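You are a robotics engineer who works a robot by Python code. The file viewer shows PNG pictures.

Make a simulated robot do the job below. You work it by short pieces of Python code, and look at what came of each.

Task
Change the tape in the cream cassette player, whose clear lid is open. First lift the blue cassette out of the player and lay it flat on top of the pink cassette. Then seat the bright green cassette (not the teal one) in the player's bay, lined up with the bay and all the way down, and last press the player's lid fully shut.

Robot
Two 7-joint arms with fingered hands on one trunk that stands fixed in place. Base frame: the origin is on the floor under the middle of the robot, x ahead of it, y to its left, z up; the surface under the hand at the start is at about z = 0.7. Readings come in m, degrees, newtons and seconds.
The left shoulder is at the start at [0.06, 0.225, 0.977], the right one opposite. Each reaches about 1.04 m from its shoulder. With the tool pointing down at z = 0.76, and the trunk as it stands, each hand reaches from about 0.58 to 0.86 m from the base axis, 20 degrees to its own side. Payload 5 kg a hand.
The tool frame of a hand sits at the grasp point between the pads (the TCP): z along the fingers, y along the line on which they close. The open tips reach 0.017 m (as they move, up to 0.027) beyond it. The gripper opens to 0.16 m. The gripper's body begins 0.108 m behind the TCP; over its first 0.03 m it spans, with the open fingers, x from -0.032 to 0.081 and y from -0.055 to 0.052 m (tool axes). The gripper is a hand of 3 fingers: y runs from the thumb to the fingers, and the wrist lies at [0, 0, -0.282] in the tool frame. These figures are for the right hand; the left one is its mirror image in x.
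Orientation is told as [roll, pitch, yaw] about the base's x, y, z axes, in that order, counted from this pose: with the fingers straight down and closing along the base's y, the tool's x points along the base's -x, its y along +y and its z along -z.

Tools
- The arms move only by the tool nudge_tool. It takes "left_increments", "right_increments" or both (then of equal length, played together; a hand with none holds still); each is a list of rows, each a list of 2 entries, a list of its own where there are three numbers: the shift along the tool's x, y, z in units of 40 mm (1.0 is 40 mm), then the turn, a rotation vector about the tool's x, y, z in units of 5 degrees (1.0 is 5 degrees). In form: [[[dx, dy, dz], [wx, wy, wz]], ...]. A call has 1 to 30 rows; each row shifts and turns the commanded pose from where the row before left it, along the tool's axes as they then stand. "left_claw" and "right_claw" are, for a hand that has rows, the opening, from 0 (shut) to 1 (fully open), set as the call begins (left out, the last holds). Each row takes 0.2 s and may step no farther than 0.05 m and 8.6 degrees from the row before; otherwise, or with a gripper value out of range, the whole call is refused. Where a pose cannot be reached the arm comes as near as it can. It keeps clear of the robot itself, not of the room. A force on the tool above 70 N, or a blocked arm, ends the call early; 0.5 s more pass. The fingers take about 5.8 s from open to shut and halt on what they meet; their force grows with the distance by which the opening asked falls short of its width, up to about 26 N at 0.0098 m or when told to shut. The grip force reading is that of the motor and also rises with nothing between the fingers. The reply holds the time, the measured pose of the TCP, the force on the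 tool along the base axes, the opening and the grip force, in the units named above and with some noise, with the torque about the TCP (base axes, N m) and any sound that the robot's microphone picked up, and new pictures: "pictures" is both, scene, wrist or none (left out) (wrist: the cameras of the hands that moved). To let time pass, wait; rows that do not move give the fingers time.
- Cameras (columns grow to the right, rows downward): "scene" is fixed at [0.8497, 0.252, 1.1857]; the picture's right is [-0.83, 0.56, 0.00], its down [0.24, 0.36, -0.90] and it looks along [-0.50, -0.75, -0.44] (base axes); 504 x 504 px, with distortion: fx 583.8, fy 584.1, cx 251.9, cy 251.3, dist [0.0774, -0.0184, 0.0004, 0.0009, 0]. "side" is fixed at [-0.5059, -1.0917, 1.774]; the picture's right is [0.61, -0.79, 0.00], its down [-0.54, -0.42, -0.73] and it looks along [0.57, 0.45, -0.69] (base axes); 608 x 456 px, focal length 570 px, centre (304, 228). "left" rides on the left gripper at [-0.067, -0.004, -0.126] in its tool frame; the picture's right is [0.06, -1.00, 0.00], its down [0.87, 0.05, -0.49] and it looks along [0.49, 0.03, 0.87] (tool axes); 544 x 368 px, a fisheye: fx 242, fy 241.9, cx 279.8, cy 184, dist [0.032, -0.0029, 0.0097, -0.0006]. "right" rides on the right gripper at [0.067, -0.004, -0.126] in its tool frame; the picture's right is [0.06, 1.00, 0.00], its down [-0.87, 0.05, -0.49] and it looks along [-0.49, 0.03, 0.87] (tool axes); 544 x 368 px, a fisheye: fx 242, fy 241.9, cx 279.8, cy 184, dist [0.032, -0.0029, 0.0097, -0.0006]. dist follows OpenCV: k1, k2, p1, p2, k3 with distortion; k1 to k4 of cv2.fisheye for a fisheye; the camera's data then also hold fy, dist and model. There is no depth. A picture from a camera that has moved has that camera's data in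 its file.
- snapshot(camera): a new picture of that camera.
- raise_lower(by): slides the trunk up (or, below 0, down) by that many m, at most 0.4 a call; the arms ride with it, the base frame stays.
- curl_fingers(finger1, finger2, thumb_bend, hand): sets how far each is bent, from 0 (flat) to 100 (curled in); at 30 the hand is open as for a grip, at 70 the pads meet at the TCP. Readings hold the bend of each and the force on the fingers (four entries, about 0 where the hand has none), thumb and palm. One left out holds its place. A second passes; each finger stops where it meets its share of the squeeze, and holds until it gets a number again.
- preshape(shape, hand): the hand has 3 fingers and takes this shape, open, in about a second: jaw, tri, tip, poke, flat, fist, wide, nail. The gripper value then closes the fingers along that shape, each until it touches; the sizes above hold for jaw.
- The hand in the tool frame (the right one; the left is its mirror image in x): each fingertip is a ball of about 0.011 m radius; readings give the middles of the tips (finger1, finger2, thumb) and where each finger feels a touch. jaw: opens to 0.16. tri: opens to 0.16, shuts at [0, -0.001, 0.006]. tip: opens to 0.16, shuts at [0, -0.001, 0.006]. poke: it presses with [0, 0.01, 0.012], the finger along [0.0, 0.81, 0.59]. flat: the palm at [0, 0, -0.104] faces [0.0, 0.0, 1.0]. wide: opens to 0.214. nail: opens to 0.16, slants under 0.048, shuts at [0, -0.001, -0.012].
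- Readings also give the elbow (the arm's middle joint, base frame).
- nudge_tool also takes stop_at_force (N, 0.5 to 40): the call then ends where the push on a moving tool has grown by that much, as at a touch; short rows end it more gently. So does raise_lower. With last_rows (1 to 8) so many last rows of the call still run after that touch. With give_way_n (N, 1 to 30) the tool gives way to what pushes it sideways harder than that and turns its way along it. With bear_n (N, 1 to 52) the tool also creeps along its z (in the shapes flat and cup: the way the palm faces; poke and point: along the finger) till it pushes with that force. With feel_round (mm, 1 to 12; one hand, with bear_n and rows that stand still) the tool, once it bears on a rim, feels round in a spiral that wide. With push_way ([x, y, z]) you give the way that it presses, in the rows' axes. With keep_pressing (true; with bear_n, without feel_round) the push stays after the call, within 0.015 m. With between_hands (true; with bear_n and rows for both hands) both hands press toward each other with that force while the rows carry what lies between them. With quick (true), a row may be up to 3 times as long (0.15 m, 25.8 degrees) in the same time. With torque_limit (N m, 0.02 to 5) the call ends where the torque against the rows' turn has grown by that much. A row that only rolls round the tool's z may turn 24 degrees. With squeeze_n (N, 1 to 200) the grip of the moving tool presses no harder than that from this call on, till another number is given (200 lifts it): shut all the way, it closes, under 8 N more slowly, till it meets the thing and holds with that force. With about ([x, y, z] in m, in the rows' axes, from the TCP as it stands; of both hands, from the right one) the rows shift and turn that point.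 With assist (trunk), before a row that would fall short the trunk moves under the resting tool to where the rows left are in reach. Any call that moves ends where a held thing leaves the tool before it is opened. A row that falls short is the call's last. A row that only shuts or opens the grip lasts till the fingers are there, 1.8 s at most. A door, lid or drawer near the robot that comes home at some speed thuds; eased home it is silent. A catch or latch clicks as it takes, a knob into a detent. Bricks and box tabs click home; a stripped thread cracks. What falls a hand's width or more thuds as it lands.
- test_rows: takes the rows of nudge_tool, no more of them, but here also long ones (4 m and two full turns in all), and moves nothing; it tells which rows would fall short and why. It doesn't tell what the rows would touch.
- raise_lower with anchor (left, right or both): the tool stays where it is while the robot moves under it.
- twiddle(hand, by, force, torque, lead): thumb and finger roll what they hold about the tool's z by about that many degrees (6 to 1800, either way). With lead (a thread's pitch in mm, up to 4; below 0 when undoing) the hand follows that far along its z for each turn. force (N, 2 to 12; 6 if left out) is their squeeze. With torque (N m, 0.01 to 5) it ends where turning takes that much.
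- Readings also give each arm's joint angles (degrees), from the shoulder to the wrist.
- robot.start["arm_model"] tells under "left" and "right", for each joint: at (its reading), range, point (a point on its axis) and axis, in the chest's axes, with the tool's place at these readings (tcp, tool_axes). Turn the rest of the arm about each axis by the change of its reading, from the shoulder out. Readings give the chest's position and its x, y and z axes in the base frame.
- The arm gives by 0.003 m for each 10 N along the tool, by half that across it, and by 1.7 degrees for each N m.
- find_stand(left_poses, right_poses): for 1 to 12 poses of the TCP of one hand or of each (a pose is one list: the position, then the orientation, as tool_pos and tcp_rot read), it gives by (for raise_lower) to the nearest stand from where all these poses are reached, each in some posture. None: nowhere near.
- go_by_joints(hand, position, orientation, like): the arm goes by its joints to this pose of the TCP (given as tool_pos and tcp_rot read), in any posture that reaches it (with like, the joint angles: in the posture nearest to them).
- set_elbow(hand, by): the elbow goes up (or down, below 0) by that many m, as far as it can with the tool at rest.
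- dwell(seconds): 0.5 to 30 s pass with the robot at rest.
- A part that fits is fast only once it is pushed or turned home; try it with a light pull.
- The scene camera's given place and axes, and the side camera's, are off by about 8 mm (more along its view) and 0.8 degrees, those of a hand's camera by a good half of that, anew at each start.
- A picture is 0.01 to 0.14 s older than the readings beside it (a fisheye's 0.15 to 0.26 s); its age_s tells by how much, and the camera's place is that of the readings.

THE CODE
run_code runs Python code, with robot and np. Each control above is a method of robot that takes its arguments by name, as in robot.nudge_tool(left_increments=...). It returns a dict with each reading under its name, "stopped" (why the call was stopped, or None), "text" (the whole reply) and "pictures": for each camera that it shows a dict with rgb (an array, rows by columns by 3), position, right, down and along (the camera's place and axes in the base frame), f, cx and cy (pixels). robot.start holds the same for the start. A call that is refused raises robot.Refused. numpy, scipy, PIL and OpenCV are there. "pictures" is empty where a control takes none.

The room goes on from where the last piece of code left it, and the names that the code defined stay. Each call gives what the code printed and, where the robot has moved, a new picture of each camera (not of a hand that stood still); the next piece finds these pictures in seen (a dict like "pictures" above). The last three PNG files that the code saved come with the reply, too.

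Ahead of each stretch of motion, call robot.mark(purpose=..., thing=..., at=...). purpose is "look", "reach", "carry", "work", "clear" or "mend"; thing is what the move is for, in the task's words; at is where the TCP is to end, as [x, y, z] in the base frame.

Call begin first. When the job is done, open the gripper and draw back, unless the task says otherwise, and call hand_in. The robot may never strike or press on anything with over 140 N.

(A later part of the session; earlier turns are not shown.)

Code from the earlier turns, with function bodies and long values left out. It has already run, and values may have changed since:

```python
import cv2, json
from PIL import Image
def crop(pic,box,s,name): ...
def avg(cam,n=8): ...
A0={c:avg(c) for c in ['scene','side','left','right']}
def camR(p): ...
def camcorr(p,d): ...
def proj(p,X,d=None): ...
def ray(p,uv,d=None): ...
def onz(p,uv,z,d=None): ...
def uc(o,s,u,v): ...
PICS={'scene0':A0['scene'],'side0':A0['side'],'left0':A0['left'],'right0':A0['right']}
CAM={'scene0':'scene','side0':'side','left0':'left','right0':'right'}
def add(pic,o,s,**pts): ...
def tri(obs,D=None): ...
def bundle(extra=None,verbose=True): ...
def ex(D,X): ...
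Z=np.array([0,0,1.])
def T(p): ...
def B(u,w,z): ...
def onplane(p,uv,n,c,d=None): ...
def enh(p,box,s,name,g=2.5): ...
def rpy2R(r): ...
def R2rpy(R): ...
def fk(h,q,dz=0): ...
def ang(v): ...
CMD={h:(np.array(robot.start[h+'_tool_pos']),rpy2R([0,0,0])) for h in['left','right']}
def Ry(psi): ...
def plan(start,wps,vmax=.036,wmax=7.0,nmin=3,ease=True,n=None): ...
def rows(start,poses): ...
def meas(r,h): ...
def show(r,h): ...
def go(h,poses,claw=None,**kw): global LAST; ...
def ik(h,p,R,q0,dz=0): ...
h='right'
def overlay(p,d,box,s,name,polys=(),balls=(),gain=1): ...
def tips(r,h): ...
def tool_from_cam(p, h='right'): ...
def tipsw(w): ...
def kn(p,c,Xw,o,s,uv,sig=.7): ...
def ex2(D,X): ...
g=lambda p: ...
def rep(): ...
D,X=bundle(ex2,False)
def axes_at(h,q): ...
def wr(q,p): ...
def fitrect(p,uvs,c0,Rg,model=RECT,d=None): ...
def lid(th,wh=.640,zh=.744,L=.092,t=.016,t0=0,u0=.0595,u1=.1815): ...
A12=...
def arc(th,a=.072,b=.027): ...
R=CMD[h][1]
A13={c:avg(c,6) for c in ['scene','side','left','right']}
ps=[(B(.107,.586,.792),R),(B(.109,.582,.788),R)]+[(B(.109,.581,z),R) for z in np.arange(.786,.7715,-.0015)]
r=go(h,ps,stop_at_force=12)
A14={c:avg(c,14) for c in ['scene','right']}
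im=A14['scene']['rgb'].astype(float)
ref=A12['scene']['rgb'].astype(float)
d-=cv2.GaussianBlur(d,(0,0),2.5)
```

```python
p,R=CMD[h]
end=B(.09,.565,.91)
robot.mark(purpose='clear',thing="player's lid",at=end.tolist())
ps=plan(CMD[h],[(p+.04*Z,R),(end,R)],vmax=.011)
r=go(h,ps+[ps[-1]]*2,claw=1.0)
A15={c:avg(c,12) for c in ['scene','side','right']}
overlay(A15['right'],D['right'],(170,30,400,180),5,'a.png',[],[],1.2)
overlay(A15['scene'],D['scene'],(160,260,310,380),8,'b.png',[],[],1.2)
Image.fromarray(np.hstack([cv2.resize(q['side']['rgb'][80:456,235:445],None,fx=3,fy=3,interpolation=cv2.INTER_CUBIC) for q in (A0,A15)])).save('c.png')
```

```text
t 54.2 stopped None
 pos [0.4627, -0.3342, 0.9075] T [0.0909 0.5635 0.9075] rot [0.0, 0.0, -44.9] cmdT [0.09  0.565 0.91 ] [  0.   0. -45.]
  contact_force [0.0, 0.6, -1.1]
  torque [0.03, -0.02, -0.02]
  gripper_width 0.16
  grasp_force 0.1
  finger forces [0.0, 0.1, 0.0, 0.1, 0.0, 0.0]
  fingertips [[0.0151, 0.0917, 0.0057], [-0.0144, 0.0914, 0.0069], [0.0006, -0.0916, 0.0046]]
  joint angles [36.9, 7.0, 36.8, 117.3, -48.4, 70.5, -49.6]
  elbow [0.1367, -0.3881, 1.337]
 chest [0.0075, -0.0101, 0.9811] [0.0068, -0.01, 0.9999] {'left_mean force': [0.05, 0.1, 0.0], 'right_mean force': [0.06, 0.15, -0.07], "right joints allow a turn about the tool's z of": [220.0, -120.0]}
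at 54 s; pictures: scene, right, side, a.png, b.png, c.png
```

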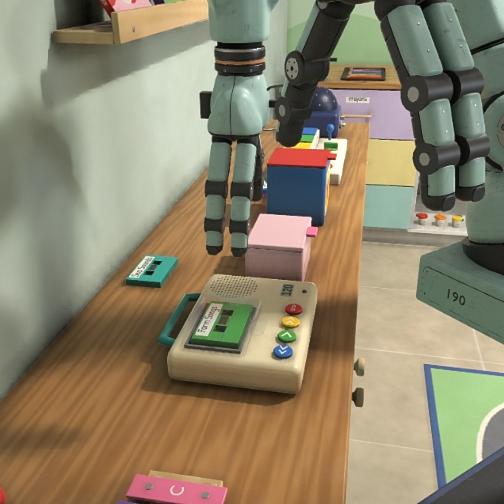

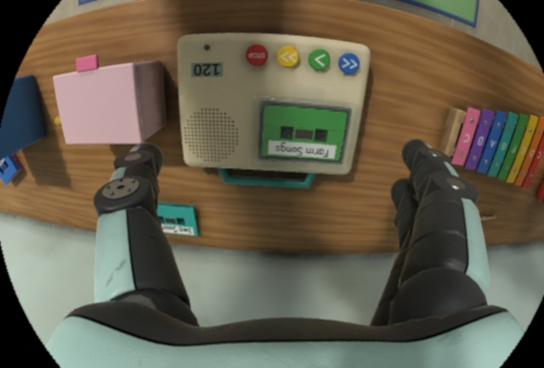

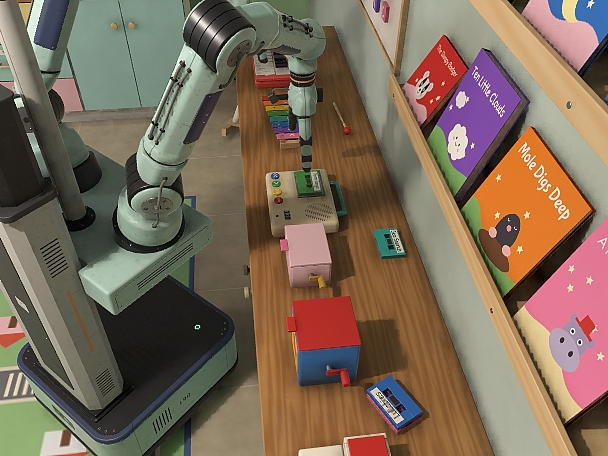

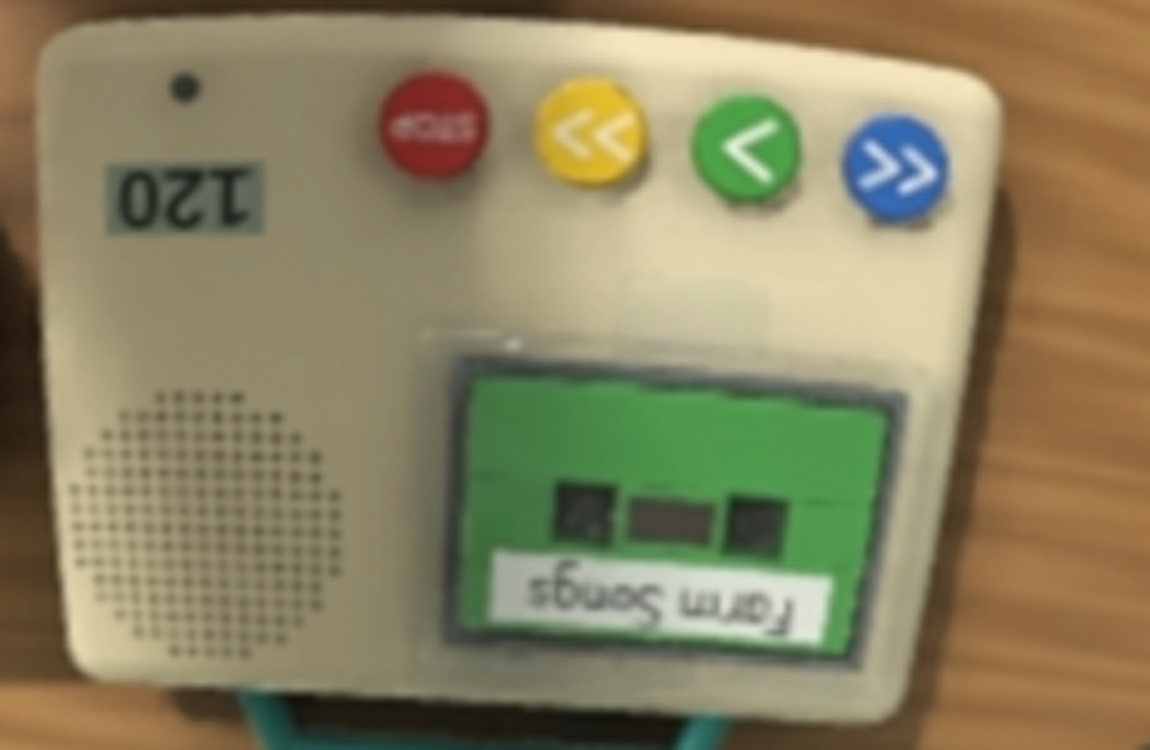

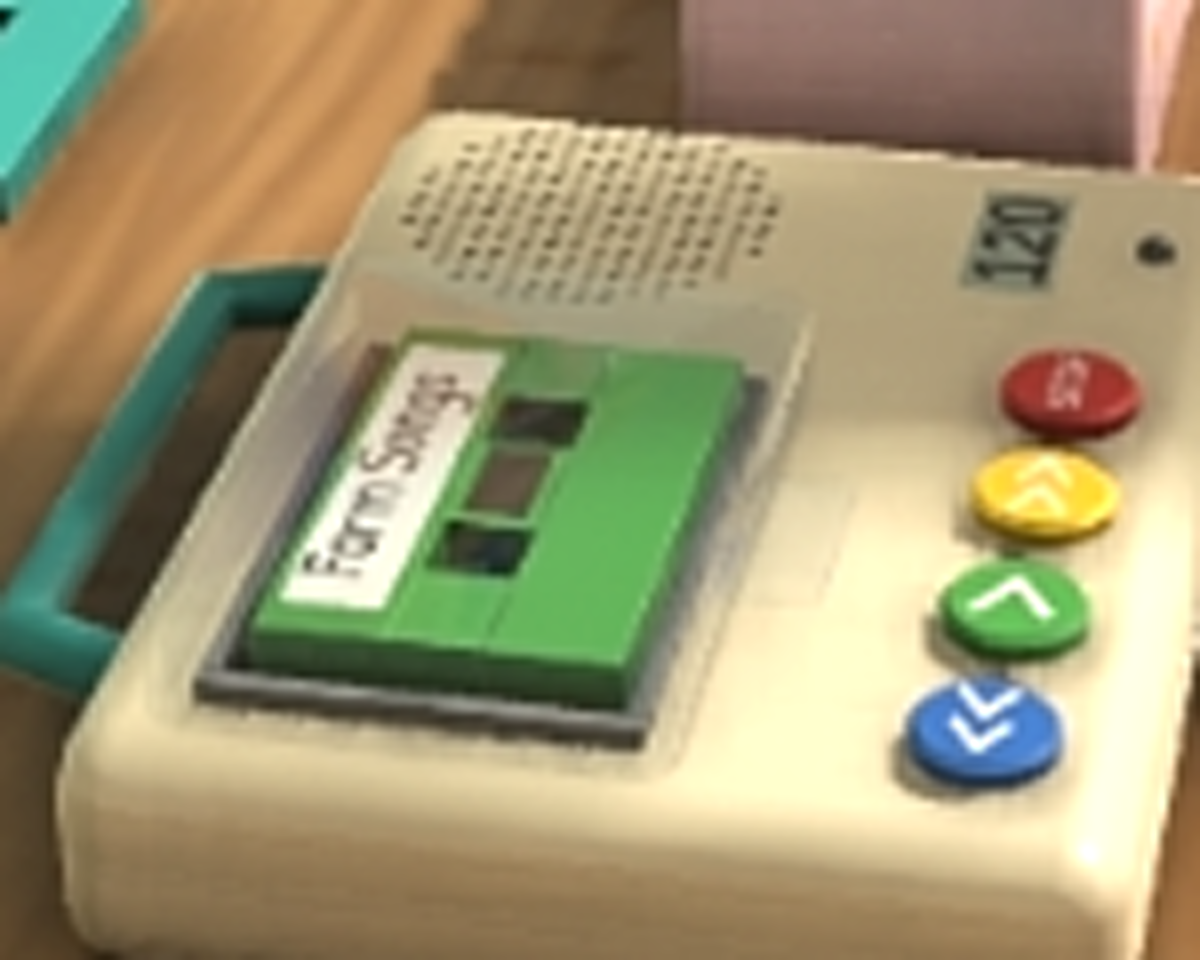

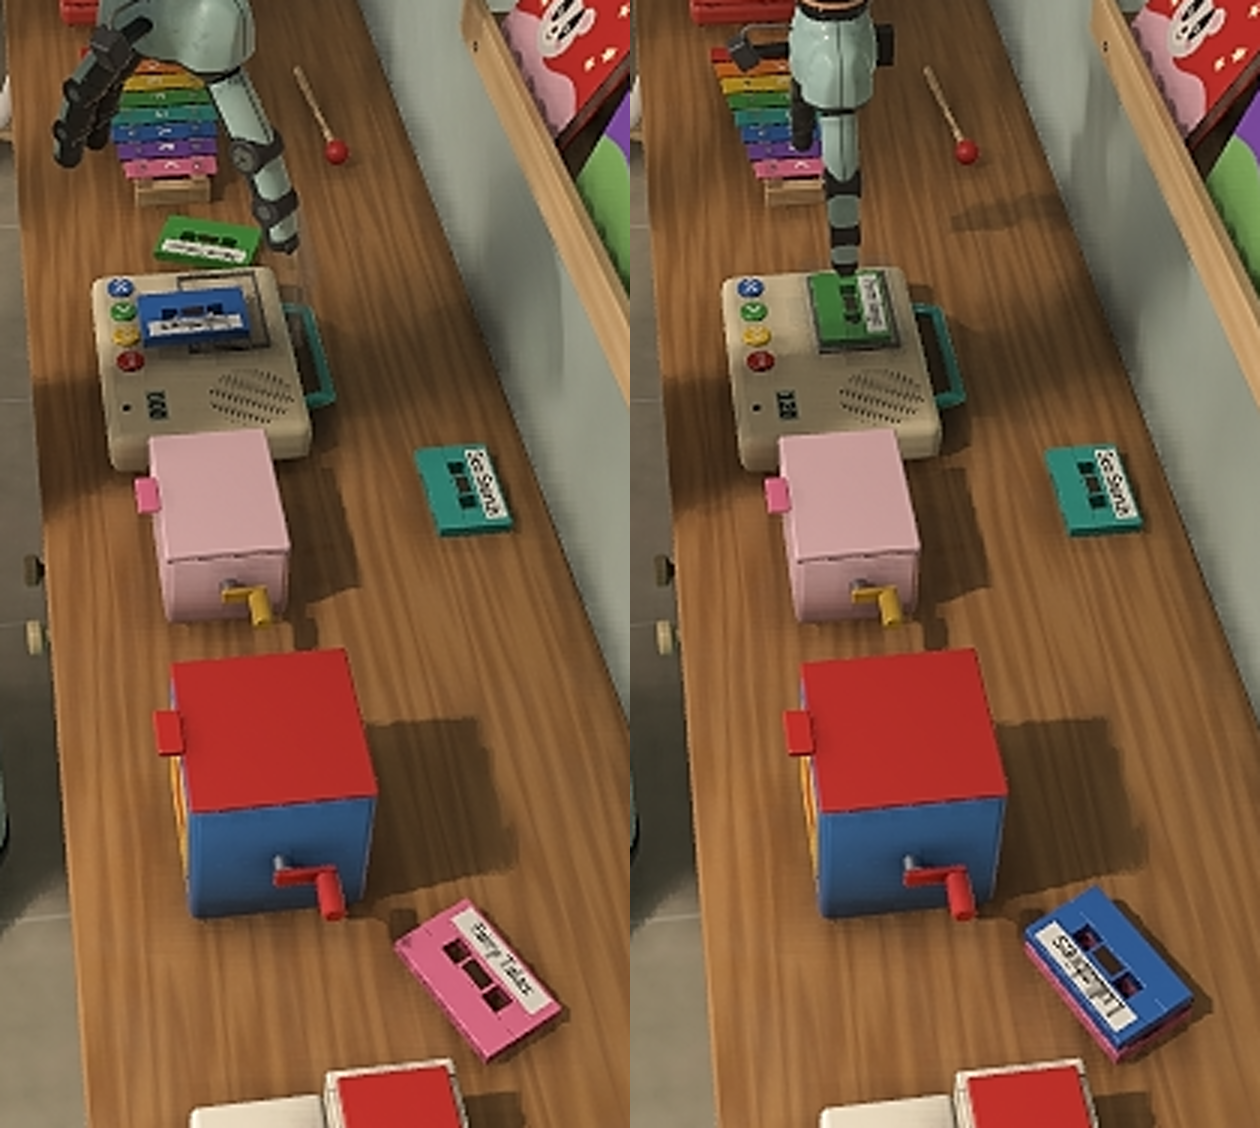

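Request:
hand_in()

```text
Handed in.
```

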